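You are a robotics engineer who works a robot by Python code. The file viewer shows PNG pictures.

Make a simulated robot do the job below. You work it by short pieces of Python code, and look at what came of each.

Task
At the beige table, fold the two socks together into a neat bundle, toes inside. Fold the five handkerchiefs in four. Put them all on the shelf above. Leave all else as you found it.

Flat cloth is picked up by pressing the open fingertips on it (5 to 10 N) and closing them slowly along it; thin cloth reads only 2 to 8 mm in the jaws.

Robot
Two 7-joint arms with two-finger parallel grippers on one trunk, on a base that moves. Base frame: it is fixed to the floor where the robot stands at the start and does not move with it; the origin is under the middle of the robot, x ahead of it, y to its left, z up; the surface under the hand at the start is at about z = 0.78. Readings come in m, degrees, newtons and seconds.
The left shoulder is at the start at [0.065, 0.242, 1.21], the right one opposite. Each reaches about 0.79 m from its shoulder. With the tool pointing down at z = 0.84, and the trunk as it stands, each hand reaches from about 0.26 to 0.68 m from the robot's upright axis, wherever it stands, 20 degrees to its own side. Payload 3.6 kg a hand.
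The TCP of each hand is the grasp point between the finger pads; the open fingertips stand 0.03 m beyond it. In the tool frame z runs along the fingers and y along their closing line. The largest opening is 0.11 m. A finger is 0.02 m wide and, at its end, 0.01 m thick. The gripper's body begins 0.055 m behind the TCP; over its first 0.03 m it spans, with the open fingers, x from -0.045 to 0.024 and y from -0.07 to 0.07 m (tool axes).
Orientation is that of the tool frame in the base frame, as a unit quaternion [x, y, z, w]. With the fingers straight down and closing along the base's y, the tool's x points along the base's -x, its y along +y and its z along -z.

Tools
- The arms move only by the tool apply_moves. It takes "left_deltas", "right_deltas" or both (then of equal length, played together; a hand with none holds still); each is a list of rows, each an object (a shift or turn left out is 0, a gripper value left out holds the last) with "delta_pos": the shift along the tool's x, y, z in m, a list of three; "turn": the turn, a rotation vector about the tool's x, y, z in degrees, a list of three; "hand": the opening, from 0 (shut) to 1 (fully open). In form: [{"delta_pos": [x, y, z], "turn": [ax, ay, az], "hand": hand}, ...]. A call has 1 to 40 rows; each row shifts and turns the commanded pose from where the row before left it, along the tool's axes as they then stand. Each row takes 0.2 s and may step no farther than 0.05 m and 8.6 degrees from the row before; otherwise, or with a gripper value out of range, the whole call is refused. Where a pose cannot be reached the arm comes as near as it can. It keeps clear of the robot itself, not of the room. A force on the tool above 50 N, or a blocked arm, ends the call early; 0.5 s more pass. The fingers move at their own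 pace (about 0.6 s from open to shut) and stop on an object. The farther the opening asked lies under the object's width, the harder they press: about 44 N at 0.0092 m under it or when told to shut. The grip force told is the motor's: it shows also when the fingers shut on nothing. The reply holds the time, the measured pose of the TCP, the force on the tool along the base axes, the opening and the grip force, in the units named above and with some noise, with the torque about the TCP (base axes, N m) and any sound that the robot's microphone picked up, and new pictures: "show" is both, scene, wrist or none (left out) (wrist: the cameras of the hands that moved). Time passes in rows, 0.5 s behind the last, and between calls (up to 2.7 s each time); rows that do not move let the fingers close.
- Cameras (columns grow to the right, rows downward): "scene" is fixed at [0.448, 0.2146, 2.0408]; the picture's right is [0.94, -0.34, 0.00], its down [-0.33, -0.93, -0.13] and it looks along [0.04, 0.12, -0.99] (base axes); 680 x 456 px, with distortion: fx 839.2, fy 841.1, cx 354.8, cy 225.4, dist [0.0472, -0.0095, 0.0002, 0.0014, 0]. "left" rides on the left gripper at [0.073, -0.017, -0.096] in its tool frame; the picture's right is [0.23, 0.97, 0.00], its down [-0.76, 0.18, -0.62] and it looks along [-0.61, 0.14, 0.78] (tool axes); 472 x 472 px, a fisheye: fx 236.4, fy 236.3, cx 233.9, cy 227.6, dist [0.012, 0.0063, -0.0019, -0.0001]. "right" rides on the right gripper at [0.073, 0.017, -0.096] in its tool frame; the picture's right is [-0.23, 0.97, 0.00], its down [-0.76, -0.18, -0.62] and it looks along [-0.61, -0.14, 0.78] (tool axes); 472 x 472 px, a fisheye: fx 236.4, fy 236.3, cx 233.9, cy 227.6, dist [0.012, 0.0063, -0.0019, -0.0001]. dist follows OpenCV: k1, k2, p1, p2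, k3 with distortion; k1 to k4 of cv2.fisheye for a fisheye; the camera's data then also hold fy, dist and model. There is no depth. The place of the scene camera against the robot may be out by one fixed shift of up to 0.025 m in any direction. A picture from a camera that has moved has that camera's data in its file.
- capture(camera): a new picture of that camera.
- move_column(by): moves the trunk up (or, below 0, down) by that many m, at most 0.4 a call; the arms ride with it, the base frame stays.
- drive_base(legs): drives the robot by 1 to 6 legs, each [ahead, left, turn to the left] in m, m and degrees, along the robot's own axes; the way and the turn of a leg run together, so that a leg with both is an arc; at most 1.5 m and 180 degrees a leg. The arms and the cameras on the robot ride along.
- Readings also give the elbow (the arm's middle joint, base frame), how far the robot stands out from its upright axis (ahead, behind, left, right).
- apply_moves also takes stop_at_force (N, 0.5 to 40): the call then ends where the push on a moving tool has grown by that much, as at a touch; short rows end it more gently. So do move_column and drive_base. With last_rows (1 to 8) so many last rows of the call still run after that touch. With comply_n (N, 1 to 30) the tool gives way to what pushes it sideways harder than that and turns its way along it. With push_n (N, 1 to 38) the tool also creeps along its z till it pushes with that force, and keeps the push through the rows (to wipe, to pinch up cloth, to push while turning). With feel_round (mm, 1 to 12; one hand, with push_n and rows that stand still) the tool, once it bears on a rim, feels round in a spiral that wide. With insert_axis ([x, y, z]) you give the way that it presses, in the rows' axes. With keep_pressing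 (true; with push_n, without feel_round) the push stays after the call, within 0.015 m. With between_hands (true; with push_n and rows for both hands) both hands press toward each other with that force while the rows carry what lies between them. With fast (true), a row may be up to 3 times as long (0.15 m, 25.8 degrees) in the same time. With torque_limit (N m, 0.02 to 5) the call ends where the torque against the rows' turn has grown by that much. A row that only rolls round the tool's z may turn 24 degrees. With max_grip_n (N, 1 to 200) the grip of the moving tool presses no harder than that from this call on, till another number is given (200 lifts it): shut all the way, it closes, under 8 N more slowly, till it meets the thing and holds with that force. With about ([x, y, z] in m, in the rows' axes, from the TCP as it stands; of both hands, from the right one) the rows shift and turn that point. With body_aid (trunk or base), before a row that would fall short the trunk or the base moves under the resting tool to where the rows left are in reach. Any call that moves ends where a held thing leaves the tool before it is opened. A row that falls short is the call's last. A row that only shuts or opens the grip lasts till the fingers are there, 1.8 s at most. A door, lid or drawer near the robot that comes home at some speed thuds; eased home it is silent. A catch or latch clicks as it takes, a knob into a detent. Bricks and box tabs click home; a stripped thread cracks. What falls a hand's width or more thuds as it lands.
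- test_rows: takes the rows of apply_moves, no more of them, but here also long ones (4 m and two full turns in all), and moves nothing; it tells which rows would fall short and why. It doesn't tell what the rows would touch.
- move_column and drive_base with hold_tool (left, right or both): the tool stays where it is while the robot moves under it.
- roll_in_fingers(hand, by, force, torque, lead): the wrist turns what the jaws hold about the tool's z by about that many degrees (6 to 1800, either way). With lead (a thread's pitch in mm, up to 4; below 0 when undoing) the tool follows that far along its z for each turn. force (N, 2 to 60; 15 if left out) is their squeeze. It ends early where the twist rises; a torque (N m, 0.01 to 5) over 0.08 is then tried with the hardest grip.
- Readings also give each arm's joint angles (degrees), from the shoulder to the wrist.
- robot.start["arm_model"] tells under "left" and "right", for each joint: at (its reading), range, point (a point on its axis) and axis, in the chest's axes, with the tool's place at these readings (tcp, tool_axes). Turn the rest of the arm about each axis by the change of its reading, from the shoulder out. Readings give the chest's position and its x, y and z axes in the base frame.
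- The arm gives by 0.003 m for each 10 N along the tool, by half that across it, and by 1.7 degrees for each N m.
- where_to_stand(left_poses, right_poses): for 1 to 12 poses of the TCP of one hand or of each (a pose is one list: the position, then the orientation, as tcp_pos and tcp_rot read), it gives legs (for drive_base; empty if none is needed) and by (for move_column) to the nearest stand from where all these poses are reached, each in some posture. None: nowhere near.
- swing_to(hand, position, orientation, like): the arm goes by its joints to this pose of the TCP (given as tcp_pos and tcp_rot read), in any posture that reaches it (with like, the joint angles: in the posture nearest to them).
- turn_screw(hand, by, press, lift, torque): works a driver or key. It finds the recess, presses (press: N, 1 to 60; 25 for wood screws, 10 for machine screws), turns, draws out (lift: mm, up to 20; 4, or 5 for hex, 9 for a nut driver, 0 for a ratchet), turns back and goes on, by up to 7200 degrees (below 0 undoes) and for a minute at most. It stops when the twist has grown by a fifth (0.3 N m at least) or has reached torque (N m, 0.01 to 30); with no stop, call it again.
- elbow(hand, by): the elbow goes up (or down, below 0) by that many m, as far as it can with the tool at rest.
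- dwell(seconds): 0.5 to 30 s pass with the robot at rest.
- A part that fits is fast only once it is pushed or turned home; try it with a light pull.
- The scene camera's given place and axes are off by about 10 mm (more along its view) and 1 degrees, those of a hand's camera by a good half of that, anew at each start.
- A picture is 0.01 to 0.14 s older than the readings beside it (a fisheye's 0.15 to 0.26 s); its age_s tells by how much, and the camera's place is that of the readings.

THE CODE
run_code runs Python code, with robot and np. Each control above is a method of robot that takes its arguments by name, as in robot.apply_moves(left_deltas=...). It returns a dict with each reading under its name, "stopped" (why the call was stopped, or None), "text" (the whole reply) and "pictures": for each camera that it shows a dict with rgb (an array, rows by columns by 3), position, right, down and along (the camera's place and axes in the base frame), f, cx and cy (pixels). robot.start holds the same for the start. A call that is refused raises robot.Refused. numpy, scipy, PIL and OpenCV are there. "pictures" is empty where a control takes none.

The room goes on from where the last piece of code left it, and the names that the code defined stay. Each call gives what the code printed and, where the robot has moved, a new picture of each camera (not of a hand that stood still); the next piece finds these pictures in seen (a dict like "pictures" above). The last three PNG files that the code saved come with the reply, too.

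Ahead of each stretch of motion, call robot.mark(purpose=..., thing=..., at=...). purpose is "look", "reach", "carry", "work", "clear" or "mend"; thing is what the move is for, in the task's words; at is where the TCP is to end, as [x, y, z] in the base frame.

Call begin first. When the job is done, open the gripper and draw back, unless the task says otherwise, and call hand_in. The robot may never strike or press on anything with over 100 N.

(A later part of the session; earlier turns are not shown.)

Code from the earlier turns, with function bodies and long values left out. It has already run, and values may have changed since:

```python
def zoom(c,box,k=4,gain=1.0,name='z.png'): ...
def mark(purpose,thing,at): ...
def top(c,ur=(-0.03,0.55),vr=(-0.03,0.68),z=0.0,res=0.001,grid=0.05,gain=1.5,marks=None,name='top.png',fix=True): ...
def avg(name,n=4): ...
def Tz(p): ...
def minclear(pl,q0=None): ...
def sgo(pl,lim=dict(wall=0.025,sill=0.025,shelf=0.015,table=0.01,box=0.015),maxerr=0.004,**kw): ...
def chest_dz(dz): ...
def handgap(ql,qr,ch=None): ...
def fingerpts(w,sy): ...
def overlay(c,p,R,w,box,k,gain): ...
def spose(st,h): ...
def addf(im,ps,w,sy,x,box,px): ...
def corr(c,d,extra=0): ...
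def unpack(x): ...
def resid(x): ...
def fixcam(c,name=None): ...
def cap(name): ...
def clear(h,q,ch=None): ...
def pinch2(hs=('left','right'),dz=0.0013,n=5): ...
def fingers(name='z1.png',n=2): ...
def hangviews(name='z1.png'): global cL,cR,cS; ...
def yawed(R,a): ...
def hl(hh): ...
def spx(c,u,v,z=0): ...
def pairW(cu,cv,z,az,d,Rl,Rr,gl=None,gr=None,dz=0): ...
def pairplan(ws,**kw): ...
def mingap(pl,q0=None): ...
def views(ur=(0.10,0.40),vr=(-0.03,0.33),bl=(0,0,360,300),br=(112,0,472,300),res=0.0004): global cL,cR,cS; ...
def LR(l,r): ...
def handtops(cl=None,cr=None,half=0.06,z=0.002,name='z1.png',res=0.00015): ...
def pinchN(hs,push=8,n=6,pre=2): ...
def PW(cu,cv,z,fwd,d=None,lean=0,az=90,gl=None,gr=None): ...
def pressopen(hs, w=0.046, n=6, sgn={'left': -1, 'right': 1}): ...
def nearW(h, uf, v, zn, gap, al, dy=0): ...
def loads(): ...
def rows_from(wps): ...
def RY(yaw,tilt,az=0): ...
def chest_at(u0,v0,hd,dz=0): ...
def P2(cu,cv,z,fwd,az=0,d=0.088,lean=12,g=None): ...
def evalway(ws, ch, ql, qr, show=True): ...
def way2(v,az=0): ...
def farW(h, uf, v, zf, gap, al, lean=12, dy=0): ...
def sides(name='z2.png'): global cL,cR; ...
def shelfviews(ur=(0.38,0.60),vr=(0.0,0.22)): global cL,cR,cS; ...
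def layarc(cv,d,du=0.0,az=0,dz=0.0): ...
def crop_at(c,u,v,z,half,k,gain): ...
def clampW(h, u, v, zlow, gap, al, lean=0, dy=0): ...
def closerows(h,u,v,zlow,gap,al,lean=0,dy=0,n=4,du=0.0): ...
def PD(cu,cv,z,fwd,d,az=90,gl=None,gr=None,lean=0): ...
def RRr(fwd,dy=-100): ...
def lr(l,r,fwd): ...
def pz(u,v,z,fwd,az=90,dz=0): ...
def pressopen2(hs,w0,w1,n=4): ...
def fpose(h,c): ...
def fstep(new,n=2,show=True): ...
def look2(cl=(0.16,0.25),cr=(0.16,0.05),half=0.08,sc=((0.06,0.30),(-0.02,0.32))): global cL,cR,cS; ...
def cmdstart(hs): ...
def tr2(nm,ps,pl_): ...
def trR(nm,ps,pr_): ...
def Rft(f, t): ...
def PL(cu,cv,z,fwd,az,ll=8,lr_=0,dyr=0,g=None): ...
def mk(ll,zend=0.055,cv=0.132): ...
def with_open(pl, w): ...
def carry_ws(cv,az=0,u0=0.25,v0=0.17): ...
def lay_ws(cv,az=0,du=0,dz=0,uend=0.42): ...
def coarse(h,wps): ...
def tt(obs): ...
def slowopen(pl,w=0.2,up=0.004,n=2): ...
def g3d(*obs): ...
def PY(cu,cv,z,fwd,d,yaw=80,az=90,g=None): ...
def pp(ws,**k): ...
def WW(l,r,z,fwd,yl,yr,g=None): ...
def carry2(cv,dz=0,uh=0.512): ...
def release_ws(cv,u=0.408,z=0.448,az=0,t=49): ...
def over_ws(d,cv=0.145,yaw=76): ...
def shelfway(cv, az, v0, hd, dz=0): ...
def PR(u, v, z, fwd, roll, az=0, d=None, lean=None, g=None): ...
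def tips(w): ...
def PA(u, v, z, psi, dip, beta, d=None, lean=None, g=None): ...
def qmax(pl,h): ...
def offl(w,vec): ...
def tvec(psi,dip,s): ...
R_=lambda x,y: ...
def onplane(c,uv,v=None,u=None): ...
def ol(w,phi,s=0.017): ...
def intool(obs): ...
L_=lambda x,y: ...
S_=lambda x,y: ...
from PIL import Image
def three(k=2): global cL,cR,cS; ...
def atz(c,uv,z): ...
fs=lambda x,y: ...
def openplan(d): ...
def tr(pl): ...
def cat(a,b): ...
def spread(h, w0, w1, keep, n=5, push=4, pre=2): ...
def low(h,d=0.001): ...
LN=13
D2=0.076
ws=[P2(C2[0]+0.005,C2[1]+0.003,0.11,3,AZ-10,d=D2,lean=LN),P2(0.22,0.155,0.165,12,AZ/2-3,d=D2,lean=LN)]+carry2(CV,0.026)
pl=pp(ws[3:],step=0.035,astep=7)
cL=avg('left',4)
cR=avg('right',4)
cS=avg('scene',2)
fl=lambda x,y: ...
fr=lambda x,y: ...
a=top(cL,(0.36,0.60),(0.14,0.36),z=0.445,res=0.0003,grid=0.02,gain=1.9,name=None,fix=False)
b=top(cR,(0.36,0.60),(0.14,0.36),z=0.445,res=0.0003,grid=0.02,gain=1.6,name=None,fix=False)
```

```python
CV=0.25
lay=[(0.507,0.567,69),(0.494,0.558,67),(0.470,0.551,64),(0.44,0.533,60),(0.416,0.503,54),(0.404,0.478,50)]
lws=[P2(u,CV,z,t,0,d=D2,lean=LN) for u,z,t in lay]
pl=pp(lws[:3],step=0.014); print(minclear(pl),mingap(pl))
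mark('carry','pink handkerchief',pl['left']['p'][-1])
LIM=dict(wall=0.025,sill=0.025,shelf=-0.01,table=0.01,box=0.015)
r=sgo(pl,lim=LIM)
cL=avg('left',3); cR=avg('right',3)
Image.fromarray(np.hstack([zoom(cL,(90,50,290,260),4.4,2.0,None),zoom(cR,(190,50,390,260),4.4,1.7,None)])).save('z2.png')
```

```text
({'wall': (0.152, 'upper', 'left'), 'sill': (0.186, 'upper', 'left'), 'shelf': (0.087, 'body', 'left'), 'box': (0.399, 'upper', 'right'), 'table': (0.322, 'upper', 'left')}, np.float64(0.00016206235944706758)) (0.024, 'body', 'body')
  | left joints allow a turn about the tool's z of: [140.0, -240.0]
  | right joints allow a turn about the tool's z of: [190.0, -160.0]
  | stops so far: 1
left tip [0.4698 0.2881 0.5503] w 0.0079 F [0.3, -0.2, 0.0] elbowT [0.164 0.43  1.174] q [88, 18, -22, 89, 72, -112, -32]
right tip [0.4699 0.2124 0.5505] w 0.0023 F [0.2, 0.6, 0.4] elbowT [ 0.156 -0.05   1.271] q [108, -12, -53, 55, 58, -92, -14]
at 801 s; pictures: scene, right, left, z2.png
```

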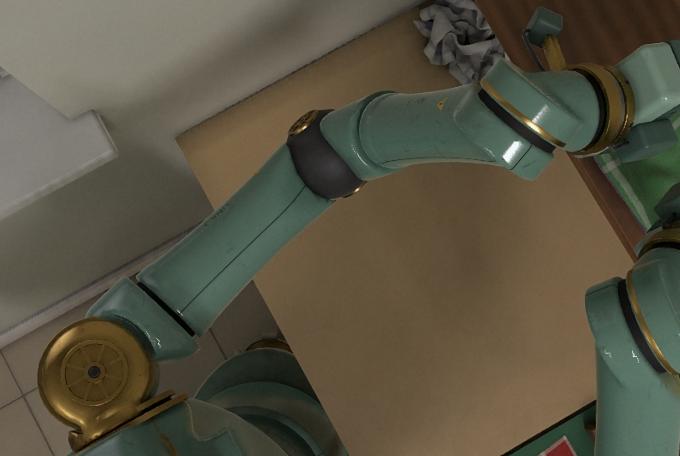

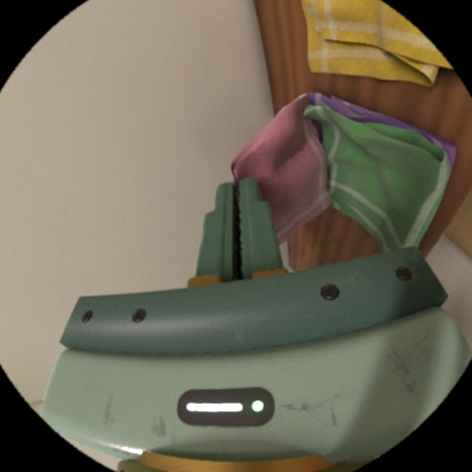

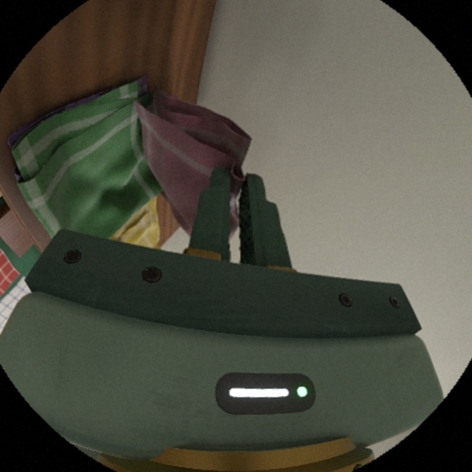

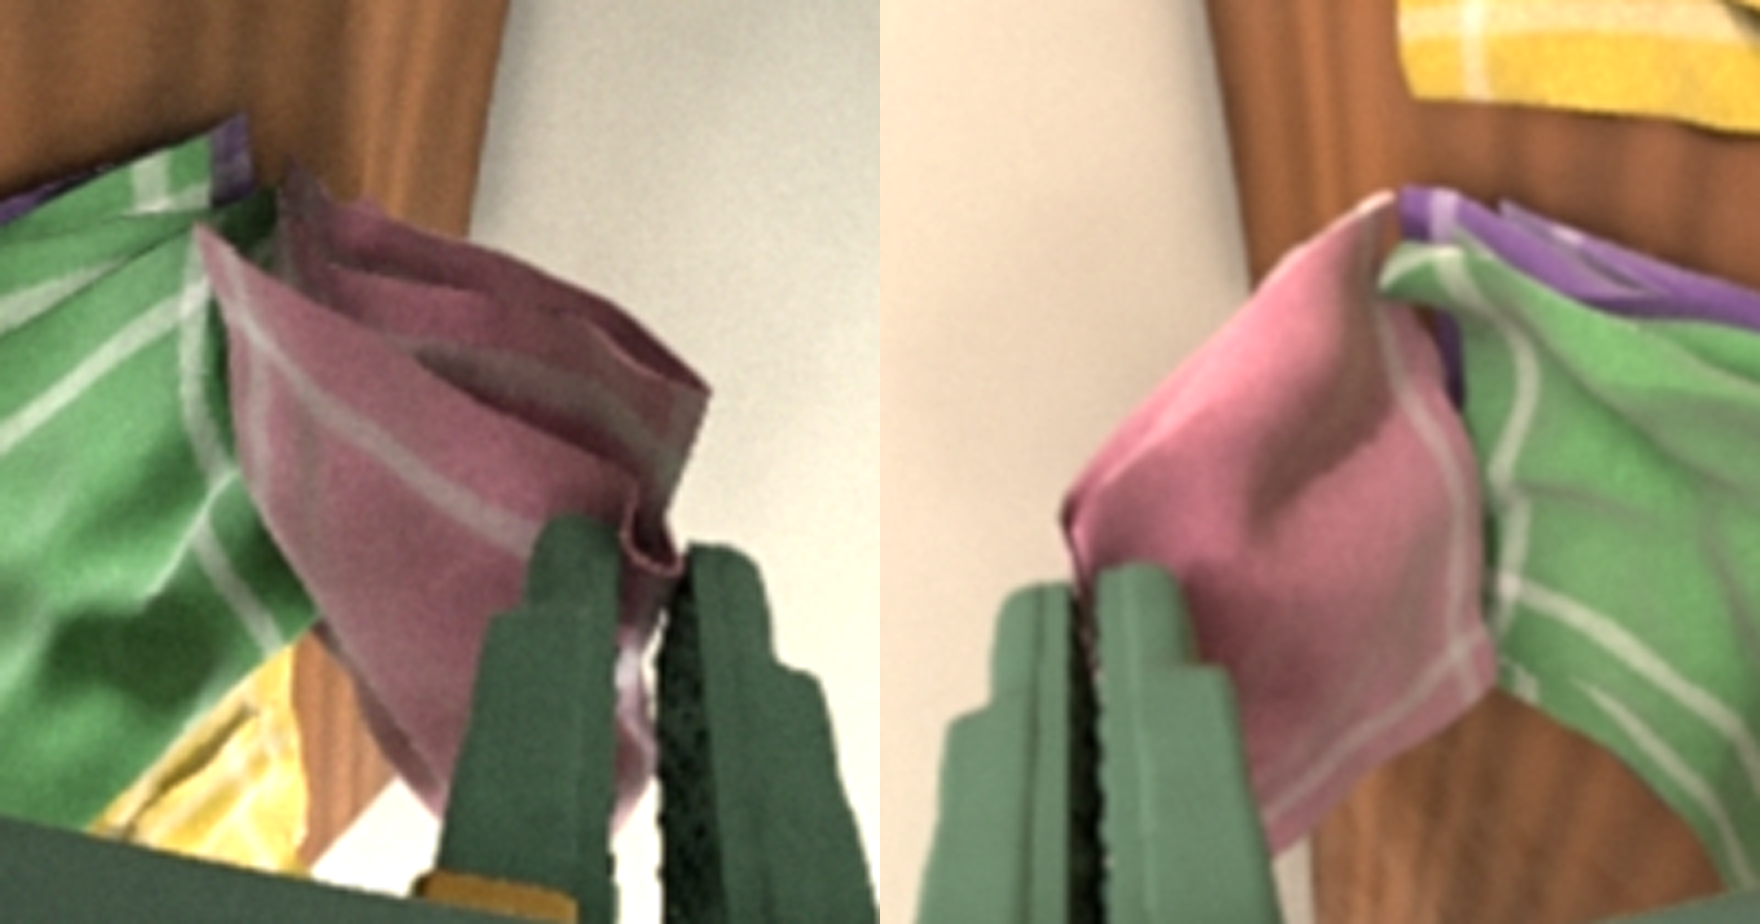

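```python
fl=lambda x,y:np.array([90+x/4.4-0.39,50+y/4.4-0.39]); fr=lambda x,y:np.array([190+(x-880)/4.4-0.39,50+y/4.4-0.39])
print('near outer corner',tt([(cL,fl(197,225)),(cR,fr(1494,686))]))
print('stripe x',tt([(cL,fl(245,325)),(cR,fr(1460,655))]))
print('far corner',onplane(cL,fl(290,155),v=0.305),onplane(cL,fl(290,155),v=0.31))
print('tube end',onplane(cR,fr(1390,192),v=0.19),onplane(cR,fr(1390,192),v=0.2))
zoom(cL,(110,70,200,170),10,2.6,'zl.png'); zoom(cR,(280,80,370,220),7.5,1.8,'zr.png')
```

```text
near outer corner (array([0.4842, 0.3062, 0.4481]), array([0.0007, 0.0007]))
stripe x (array([0.4858, 0.2889, 0.4596]), array([0.0009, 0.0009]))
far corner [0.525 0.305 0.43 ] [0.514 0.31  0.44 ]
tube end [0.519 0.19  0.45 ] [0.538 0.2   0.432]
at 801 s; pictures: zl.png, zr.png
```

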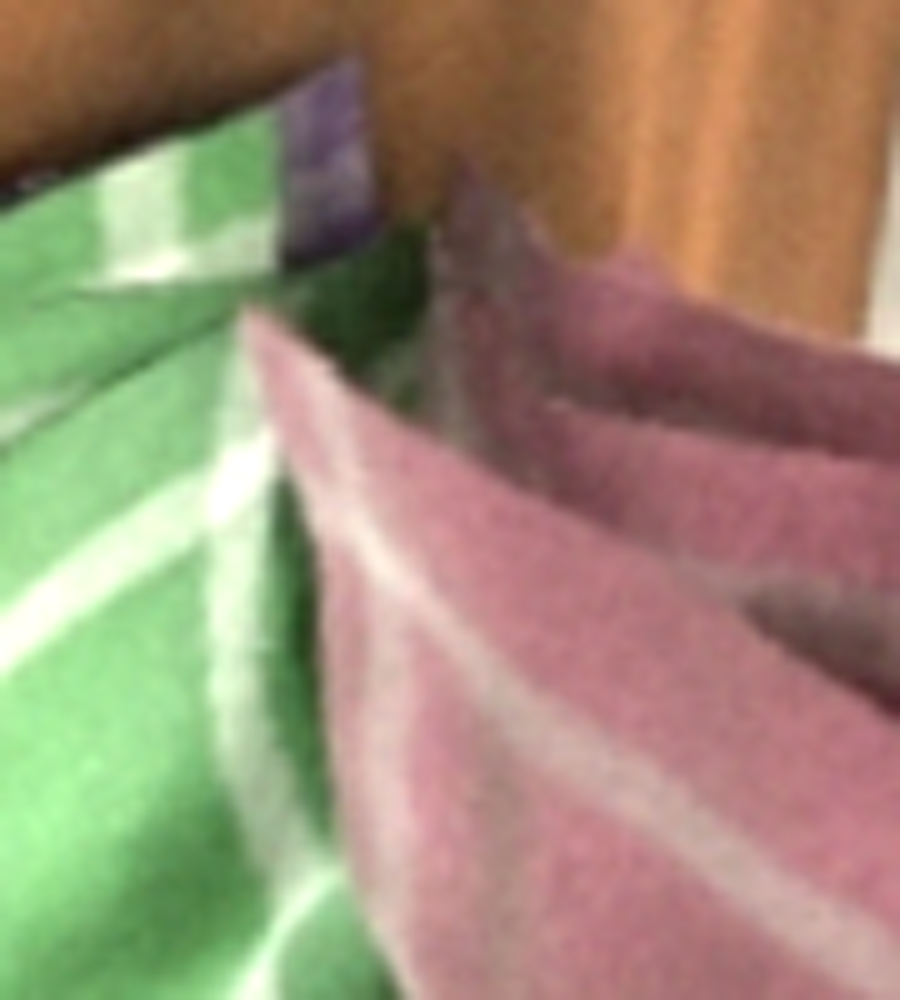

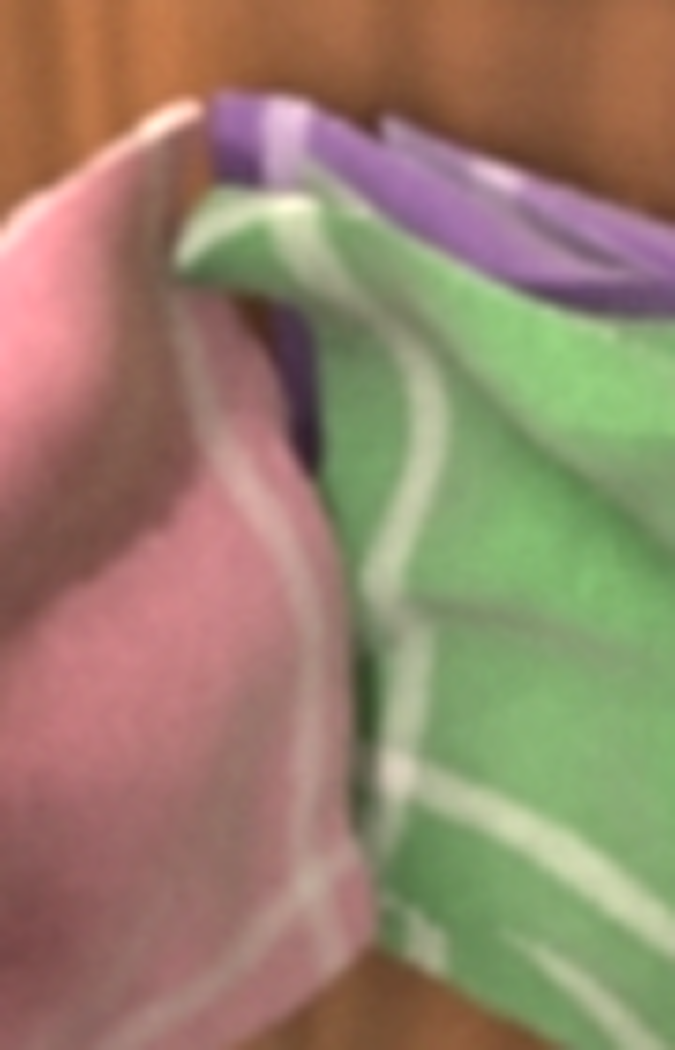

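```python
lay2=[(0.455,0.538,62),(0.432,0.516,57)]
pl=pp([P2(u,CV,z,t,0,d=D2,lean=LN) for u,z,t in lay2],step=0.014); print(minclear(pl),mingap(pl))
mark('carry','pink handkerchief',pl['left']['p'][-1])
r=sgo(pl,lim=LIM)
cL=avg('left',3); cR=avg('right',3)
Image.fromarray(np.hstack([zoom(cL,(90,50,290,260),4.4,2.2,None),zoom(cR,(190,50,390,260),4.4,1.7,None)])).save('z2.png')
```

```text
({'wall': (0.135, 'upper', 'left'), 'sill': (0.174, 'upper', 'left'), 'shelf': (0.079, 'body', 'left'), 'box': (0.375, 'upper', 'right'), 'table': (0.309, 'upper', 'left')}, np.float64(7.477292029362028e-05)) (0.026, 'body', 'body')
  | left joints allow a turn about the tool's z of: [150.0, -220.0]
  | right joints allow a turn about the tool's z of: [180.0, -170.0]
  | stops so far: 1
left tip [0.4321 0.2874 0.5165] w 0.0079 F [-0.5, 0.0, -0.2] elbowT [0.159 0.442 1.161] q [85, 20, -23, 97, 84, -126, -18]
right tip [0.4325 0.2122 0.5164] w 0.0023 F [-0.2, 0.4, 0.0] elbowT [ 0.163 -0.062  1.251] q [104, -10, -53, 66, 66, -106, -3]
at 804 s; pictures: scene, right, left, z2.png
```

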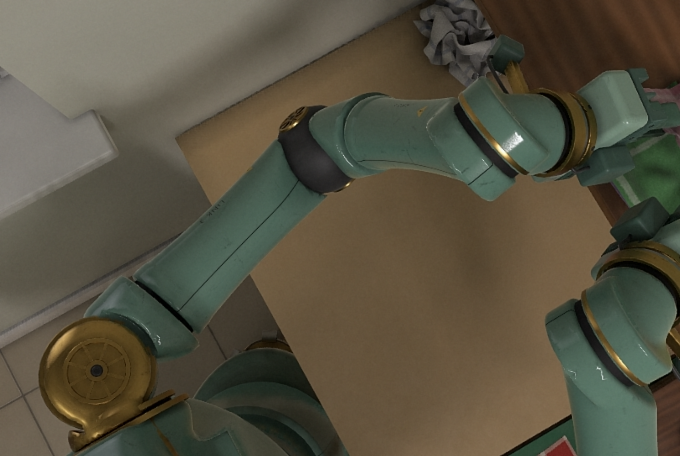

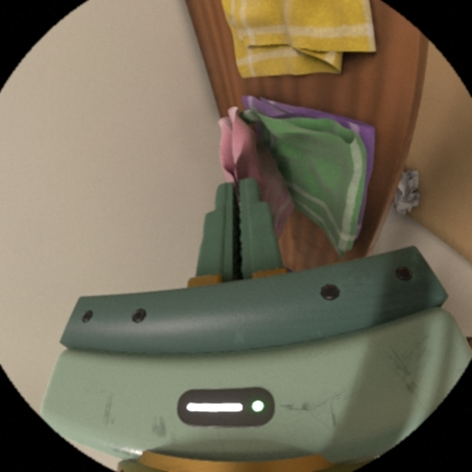

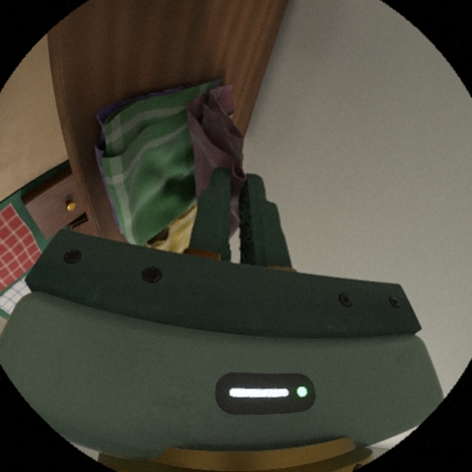

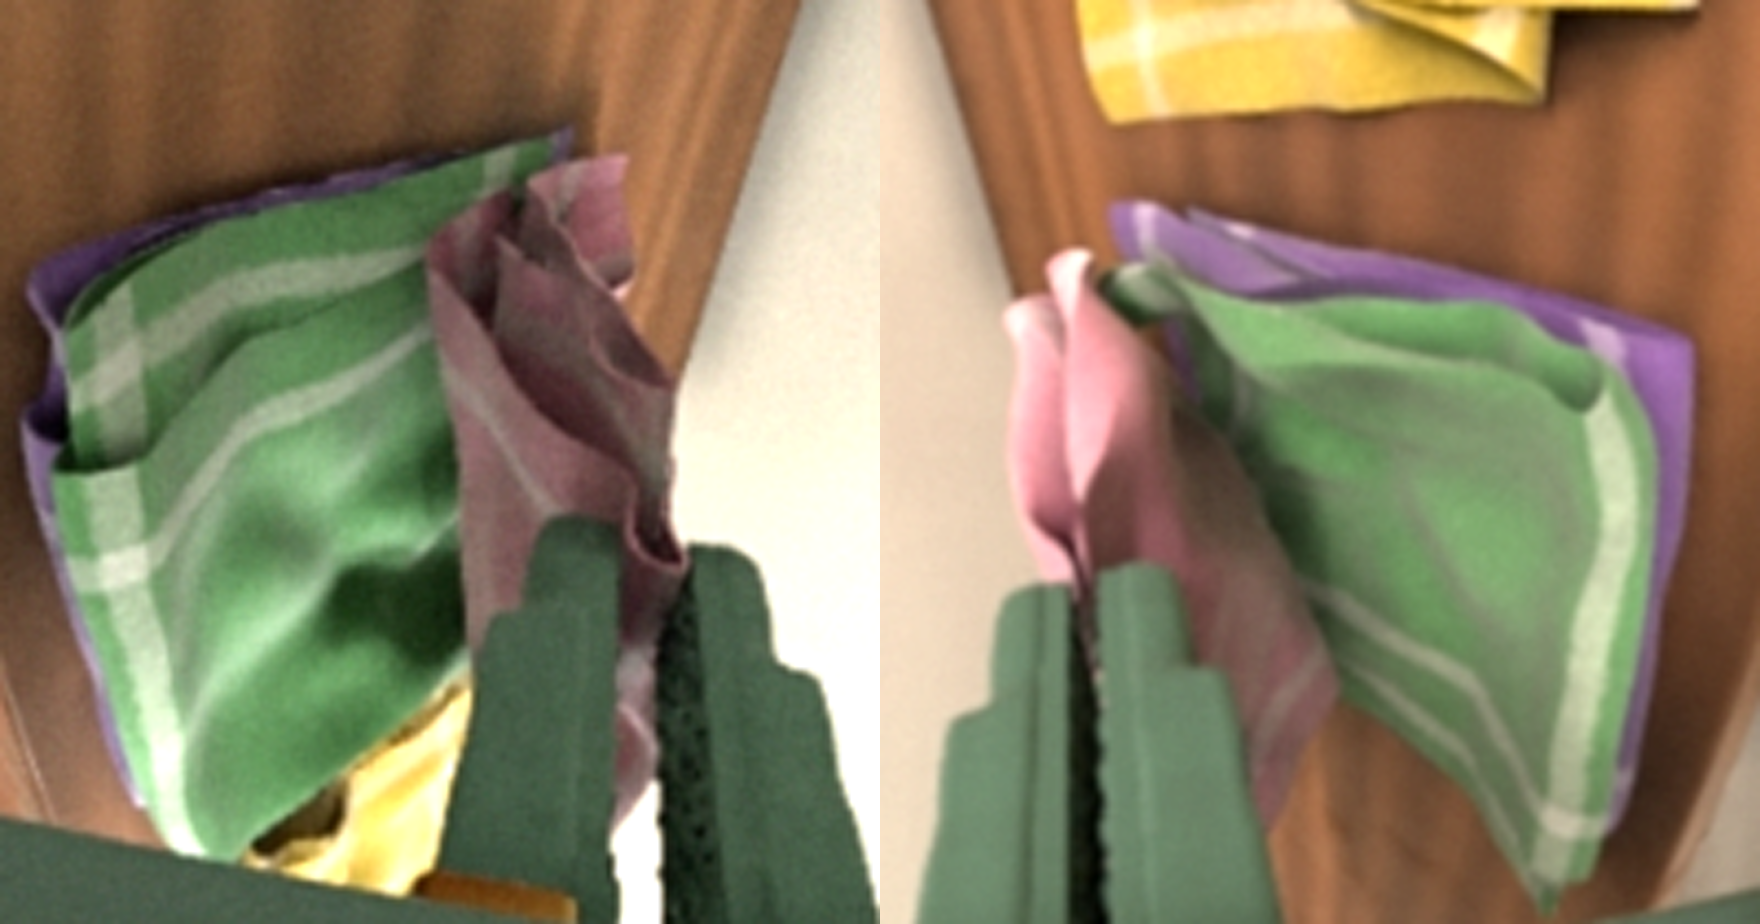

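```python
lay3=[(0.414,0.493,53),(0.405,0.474,50)]
pl=pp([P2(u,CV,z,t,0,d=D2,lean=LN) for u,z,t in lay3],step=0.014); print(minclear(pl),mingap(pl))
mark('carry','pink handkerchief',pl['left']['p'][-1])
r=sgo(pl,lim=LIM)
cL=avg('left',3); cR=avg('right',3)
Image.fromarray(np.hstack([zoom(cL,(130,70,330,260),4.4,2.2,None),zoom(cR,(140,70,340,260),4.4,1.7,None)])).save('z2.png')
```

```text
({'wall': (0.119, 'upper', 'left'), 'sill': (0.161, 'upper', 'left'), 'shelf': (0.076, 'body', 'left'), 'box': (0.355, 'upper', 'right'), 'table': (0.295, 'upper', 'left')}, np.float64(0.00013017169097406247)) (0.025, 'body', 'body')
  | left joints allow a turn about the tool's z of: [170.0, -180.0]
  | right joints allow a turn about the tool's z of: [170.0, -180.0]
  | stops so far: 1
left tip [0.4048 0.2886 0.4746] w 0.0079 F [0.2, -0.4, 0.4] elbowT [0.15  0.461 1.148] q [82, 24, -25, 102, 96, -134, -6]
right tip [0.4039 0.2121 0.4738] w 0.0022 F [0.2, 0.3, 0.3] elbowT [ 0.166 -0.064  1.229] q [100, -10, -52, 72, 74, -116, 5]
at 805 s; pictures: scene, right, left, z2.png
```

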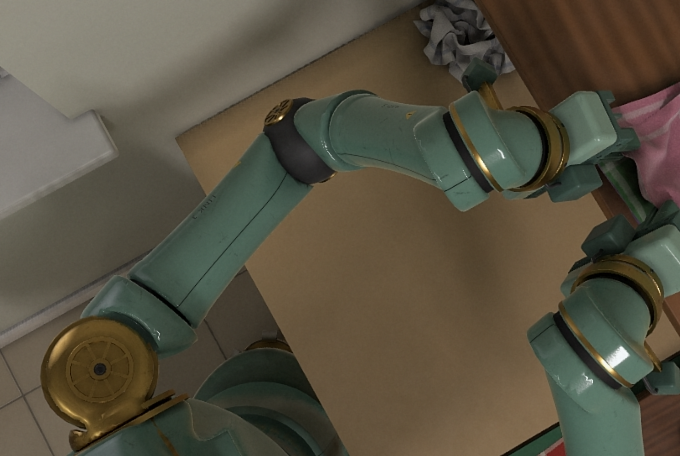

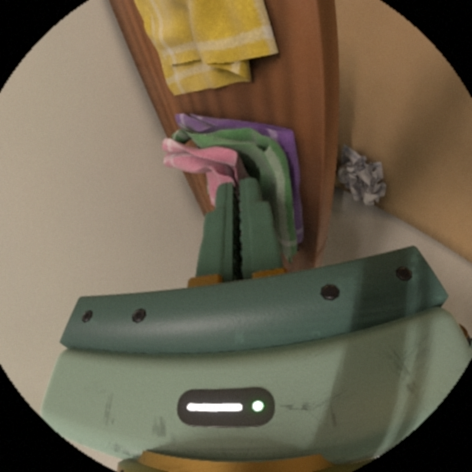

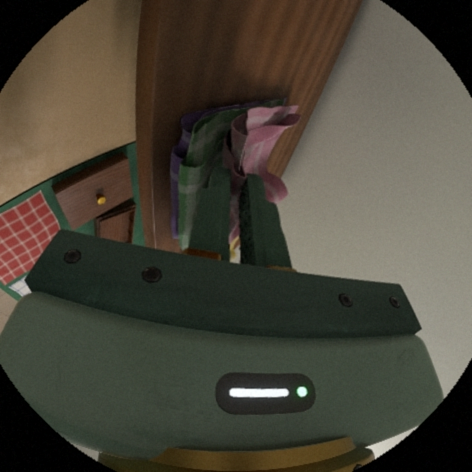

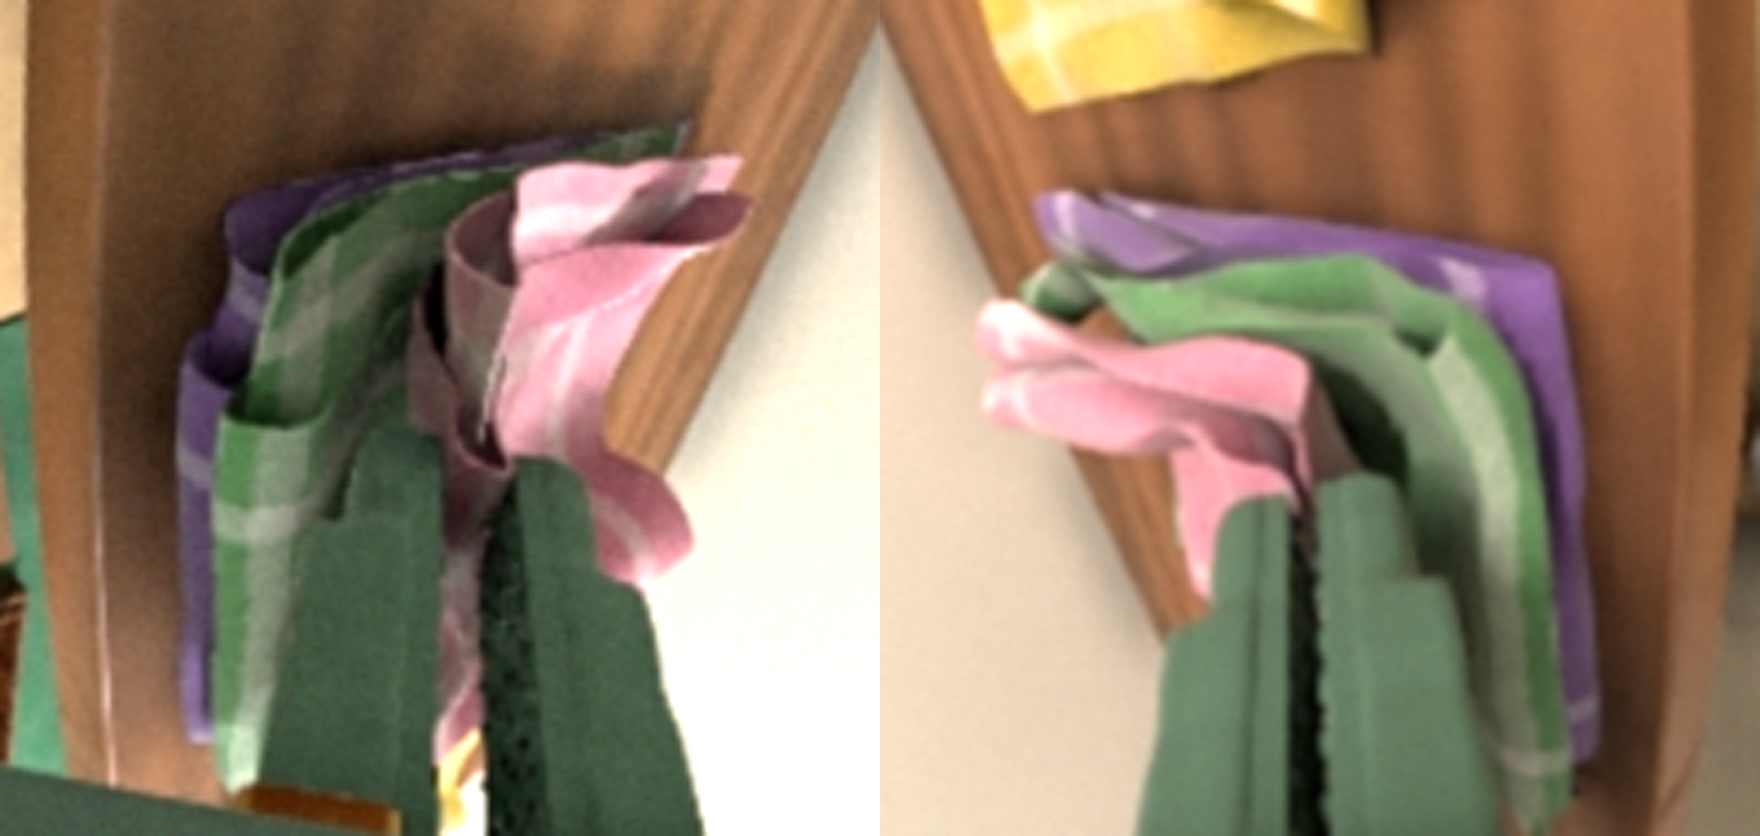

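```python
pl=pp(release_ws(CV,0.405,0.474,0,50),step=0.022); slowopen(pl,w=0.23,up=0.002,n=3); print(minclear(pl),mingap(pl))
mark('clear','pink handkerchief',pl['left']['p'][-1])
r=sgo(pl,lim=LIM)
shelfviews(ur=(0.36,0.58),vr=(0.14,0.36))
```

```text
({'wall': (0.088, 'upper', 'left'), 'sill': (0.162, 'upper', 'left'), 'shelf': (0.064, 'finger', 'left'), 'box': (0.355, 'upper', 'right'), 'table': (0.296, 'upper', 'left')}, np.float64(0.00019250365874483942)) (0.027, 'body', 'body')
  | left joints allow a turn about the tool's z of: [200.0, -170.0]
  | right joints allow a turn about the tool's z of: [150.0, -200.0]
  | stops so far: 1
left tip [0.3372 0.2735 0.5331] w 0.0249 F [-0.1, 0.4, 0.1] elbowT [0.138 0.492 1.229] q [99, 32, -37, 107, 119, -142, 16]
right tip [0.3366 0.1572 0.5325] w 0.0252 F [0.0, 0.6, 0.4] elbowT [ 0.168 -0.108  1.269] q [107, -2, -50, 87, 101, -139, 27]
at 808 s; pictures: scene, right, left, z2.png, z1.png
```

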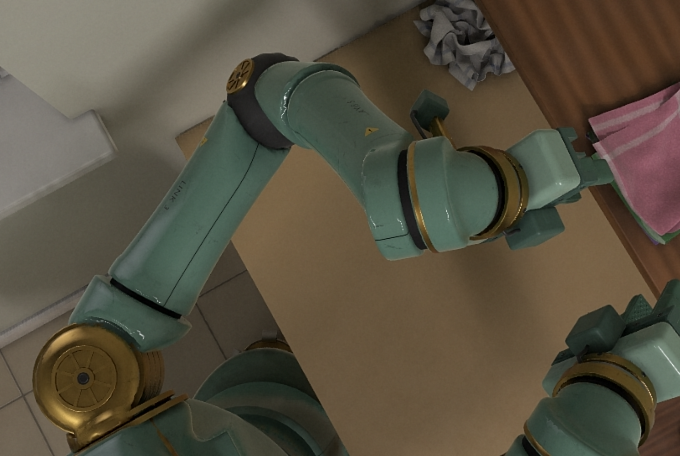

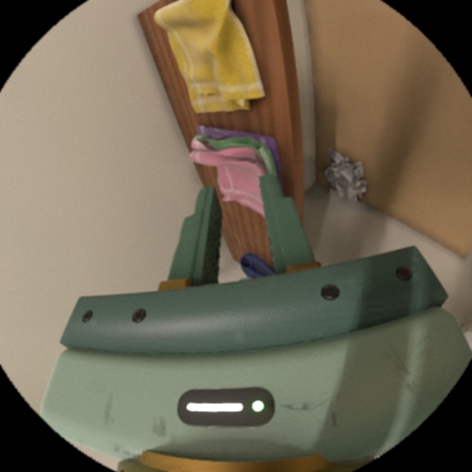

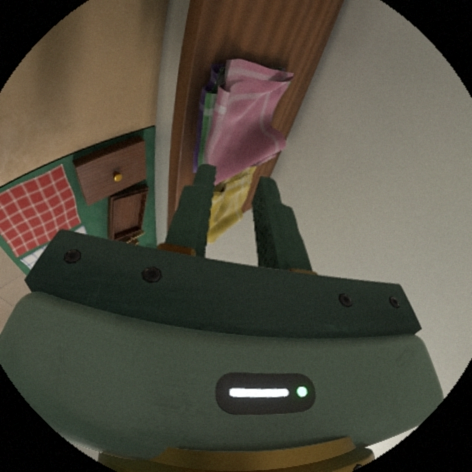

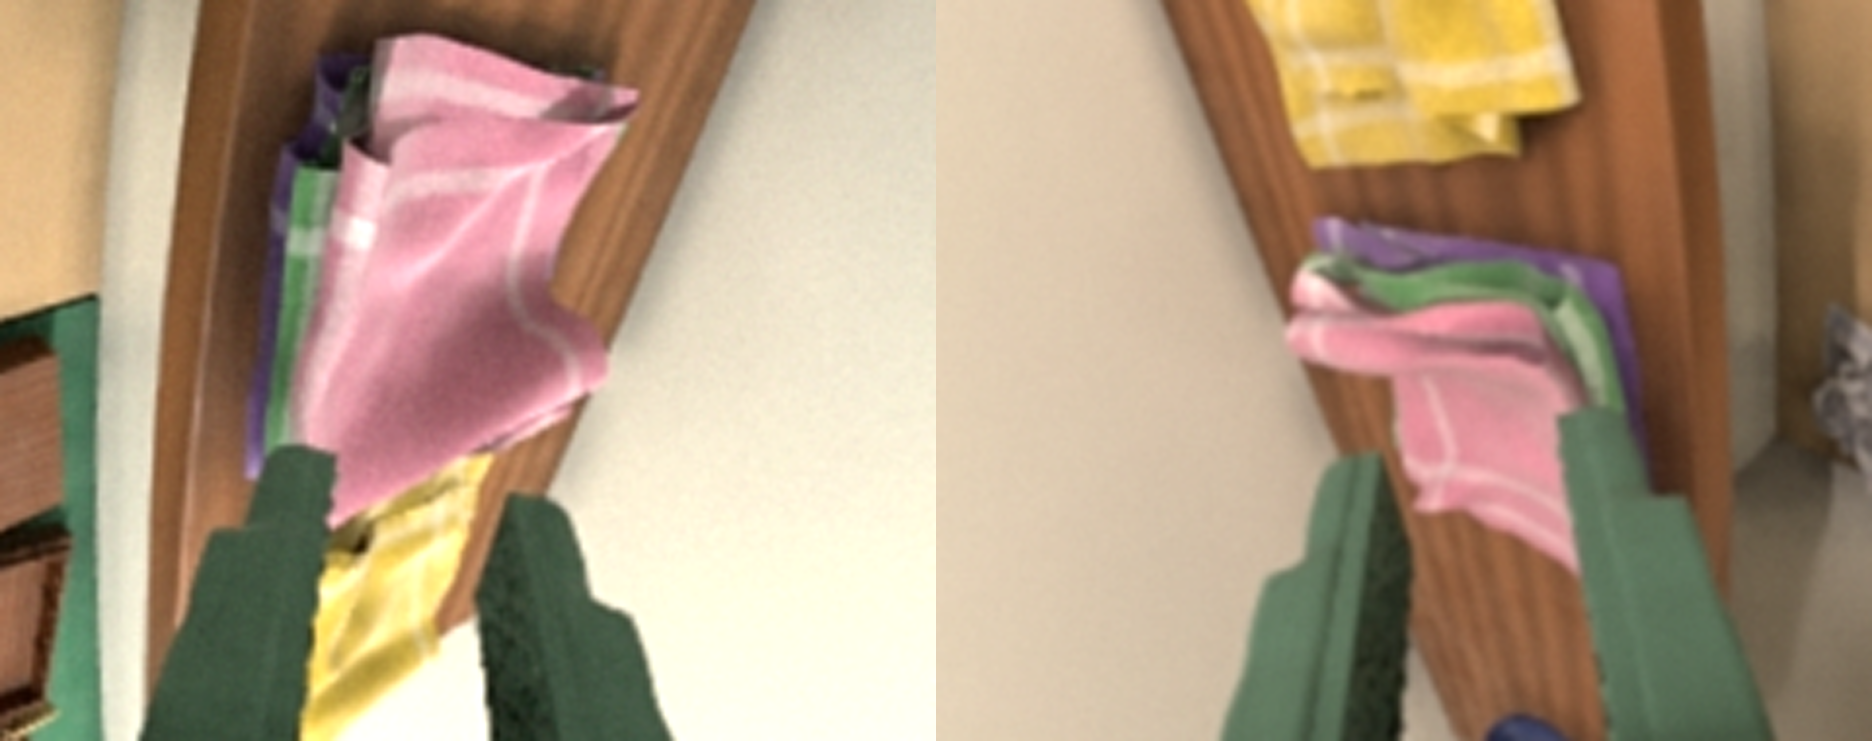

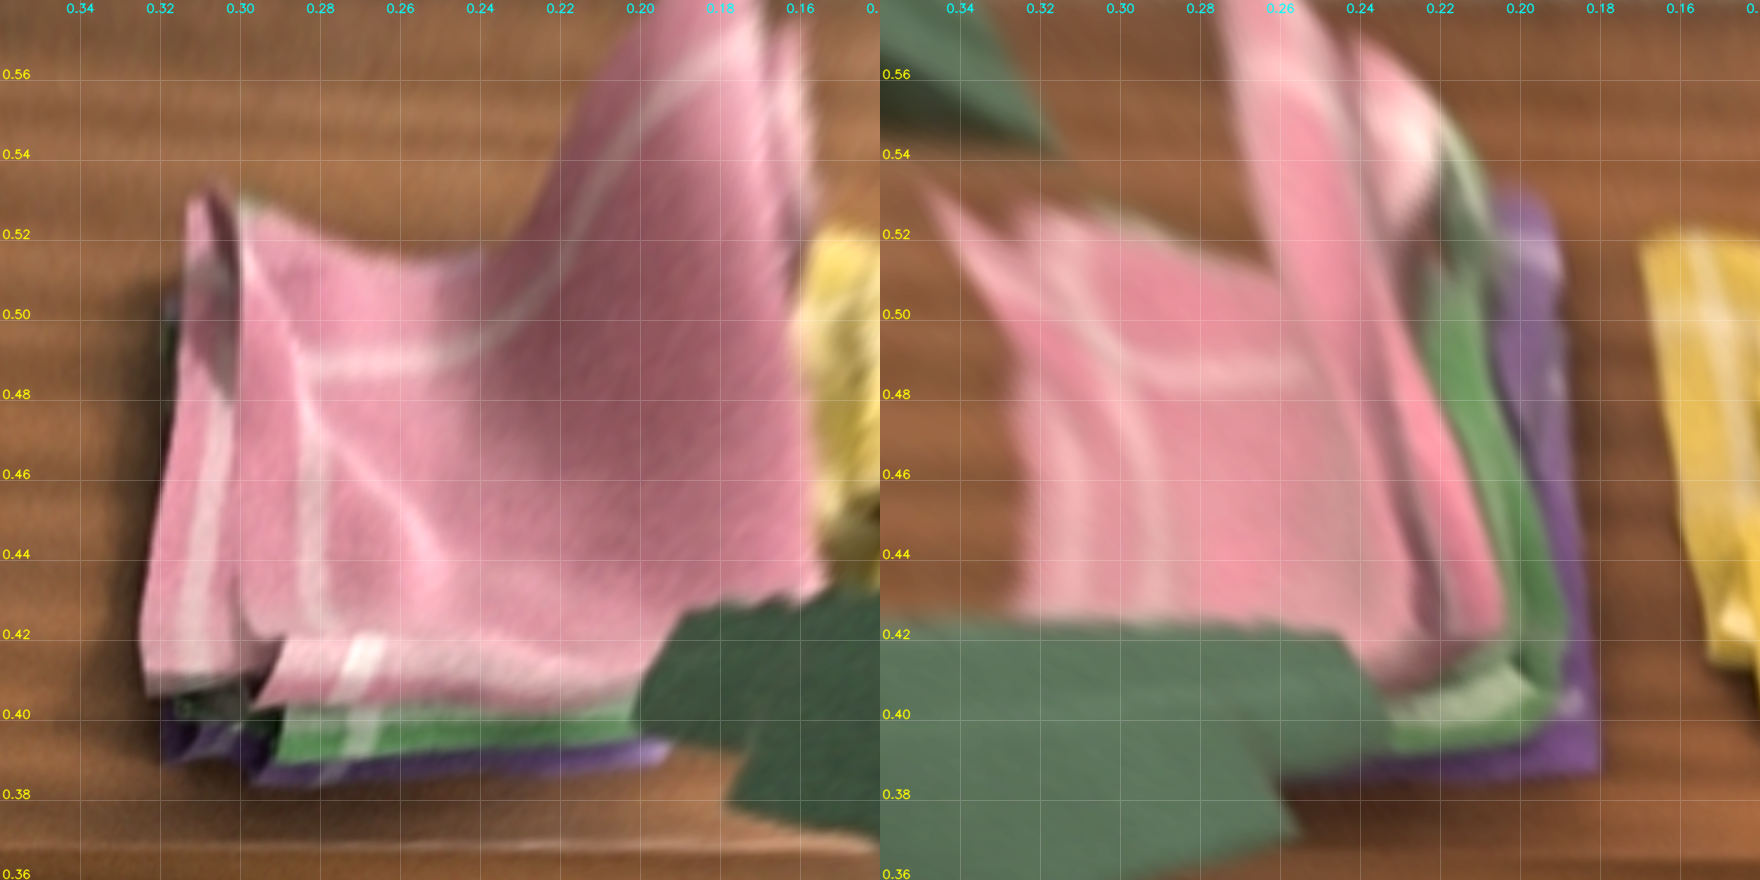

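```python
fl=lambda x,y:np.array([130+x/3.9-0.37,50+y/3.9-0.37]); fr=lambda x,y:np.array([100+(x-936)/3.9-0.37,70+y/3.9-0.37])
print('top tube end',tt([(cL,fl(607,365)),(cR,fr(1288,335))]))
print('2nd tube end',tt([(cL,fl(585,402)),(cR,fr(1295,285))]))
print('top corner',tt([(cL,fl(640,97)),(cR,fr(1415,510))]))
print('stripe x',tt([(cL,fl(535,172)),(cR,fr(1448,470))]))
print('tube stripe',tt([(cL,fl(575,370)),(cR,fr(1312,335))]))
cL=avg('left',6); cR=avg('right',6)
zoom(cL,(190,50,300,190),8,1.9,'zl.png'); zoom(cR,(180,115,290,225),9,1.5,'zr.png'); zoom(cS,(570,70,680,260),5.5,1.4,'zs.png')
```

```text
top tube end (array([0.5176, 0.222 , 0.4689]), array([0.0006, 0.0006]))
2nd tube end (array([0.5153, 0.2043, 0.4639]), array([0.0041, 0.0041]))
top corner (array([0.5006, 0.3168, 0.4532]), array([0.0003, 0.0003]))
stripe x (array([0.4751, 0.287 , 0.4455]), array([0.0017, 0.0017]))
tube stripe (array([0.5046, 0.2201, 0.4654]), array([0.0002, 0.0002]))
at 808 s; pictures: zl.png, zr.png, zs.png
```

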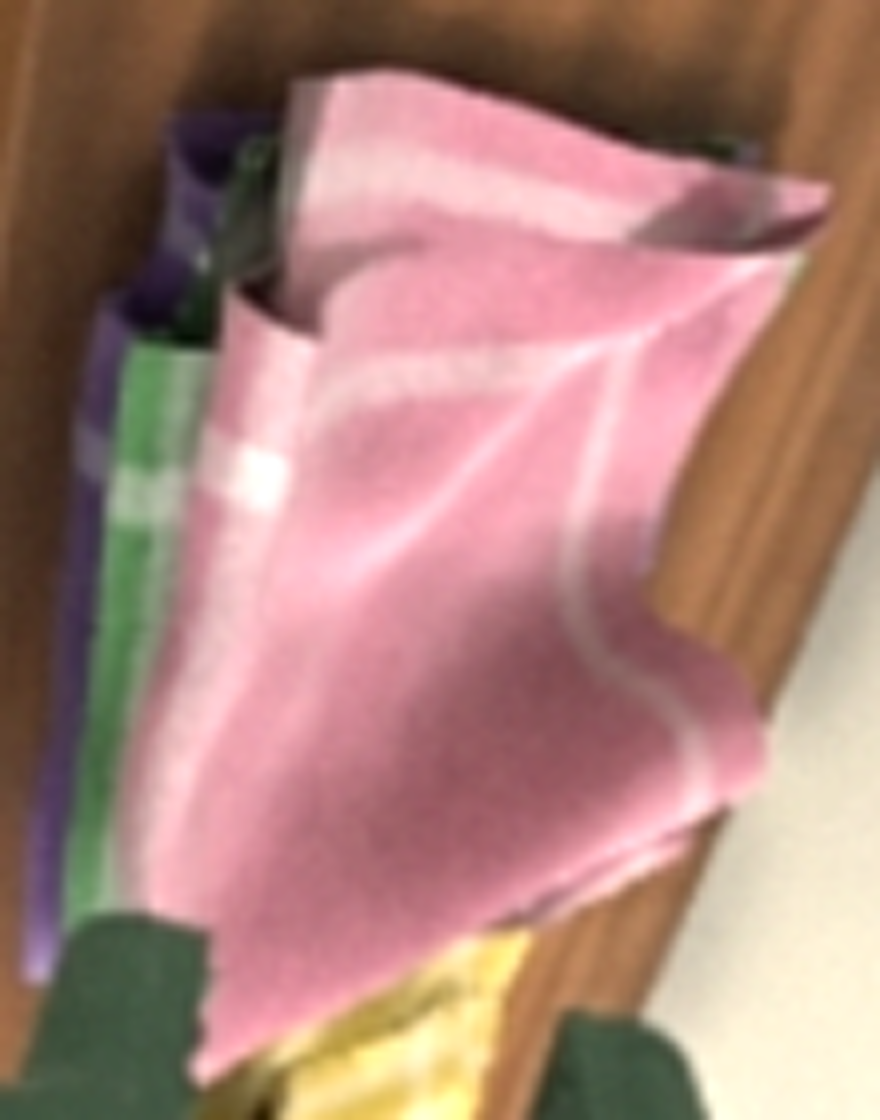

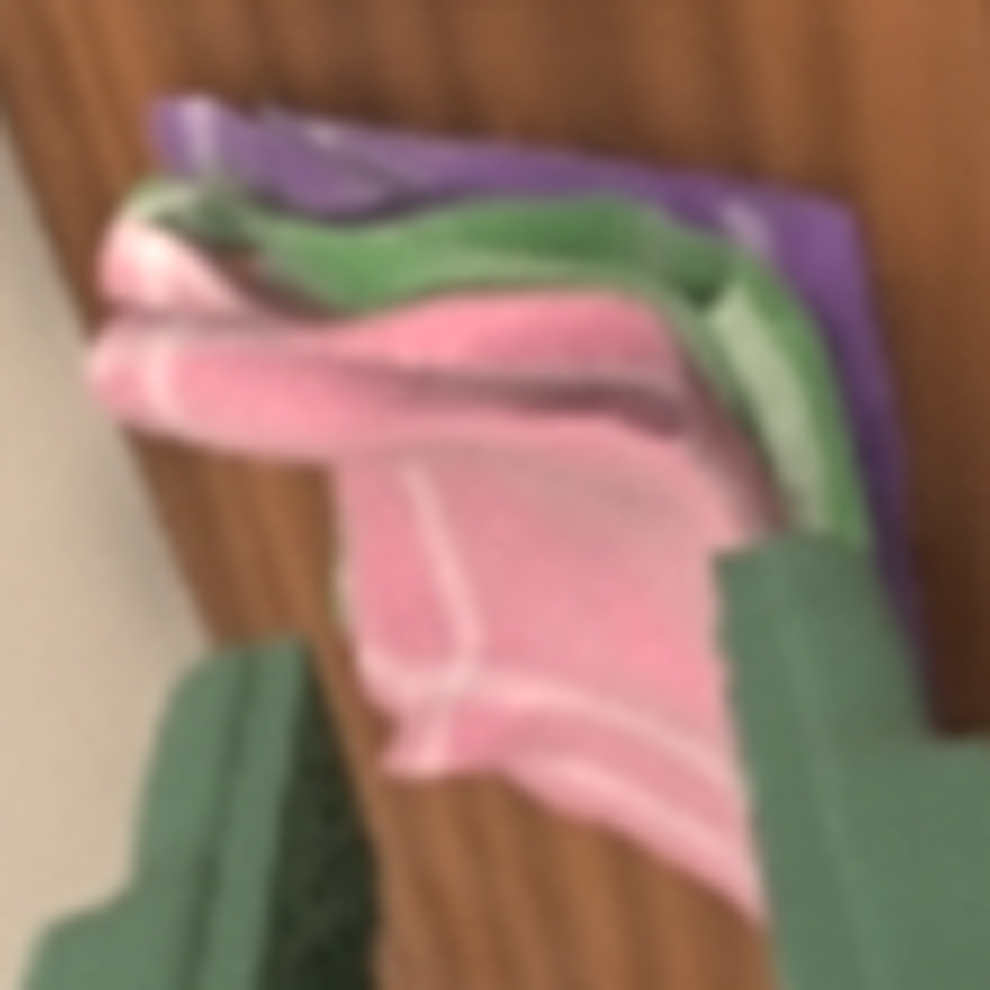

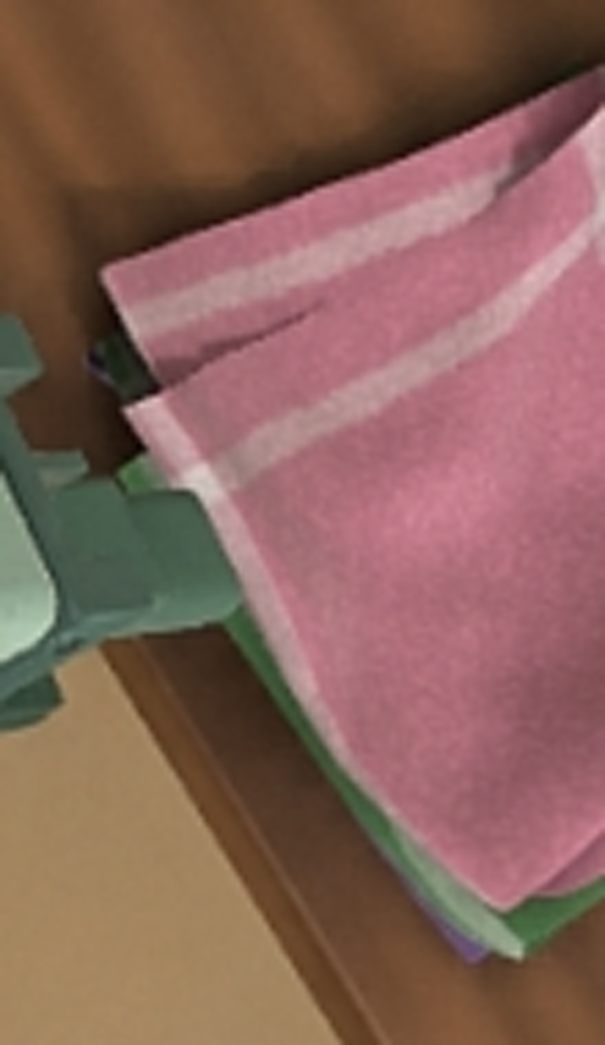

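```python
zoom(cR,(140,0,290,130),7,1.4,'zr.png'); zoom(cL,(190,150,270,250),9,1.7,'zl.png')
top(cR,(0.36,0.58),(0.0,0.22),z=0.436,res=0.00025,grid=0.02,gain=1.4,name='z1.png',fix=False); print(Tz(cR['position']),Tz(cL['position']))
```

```text
[0.24617613 0.05998775 0.59535242] [0.24353476 0.36564728 0.59642068]
at 808 s; pictures: zr.png, zl.png, z1.png
```

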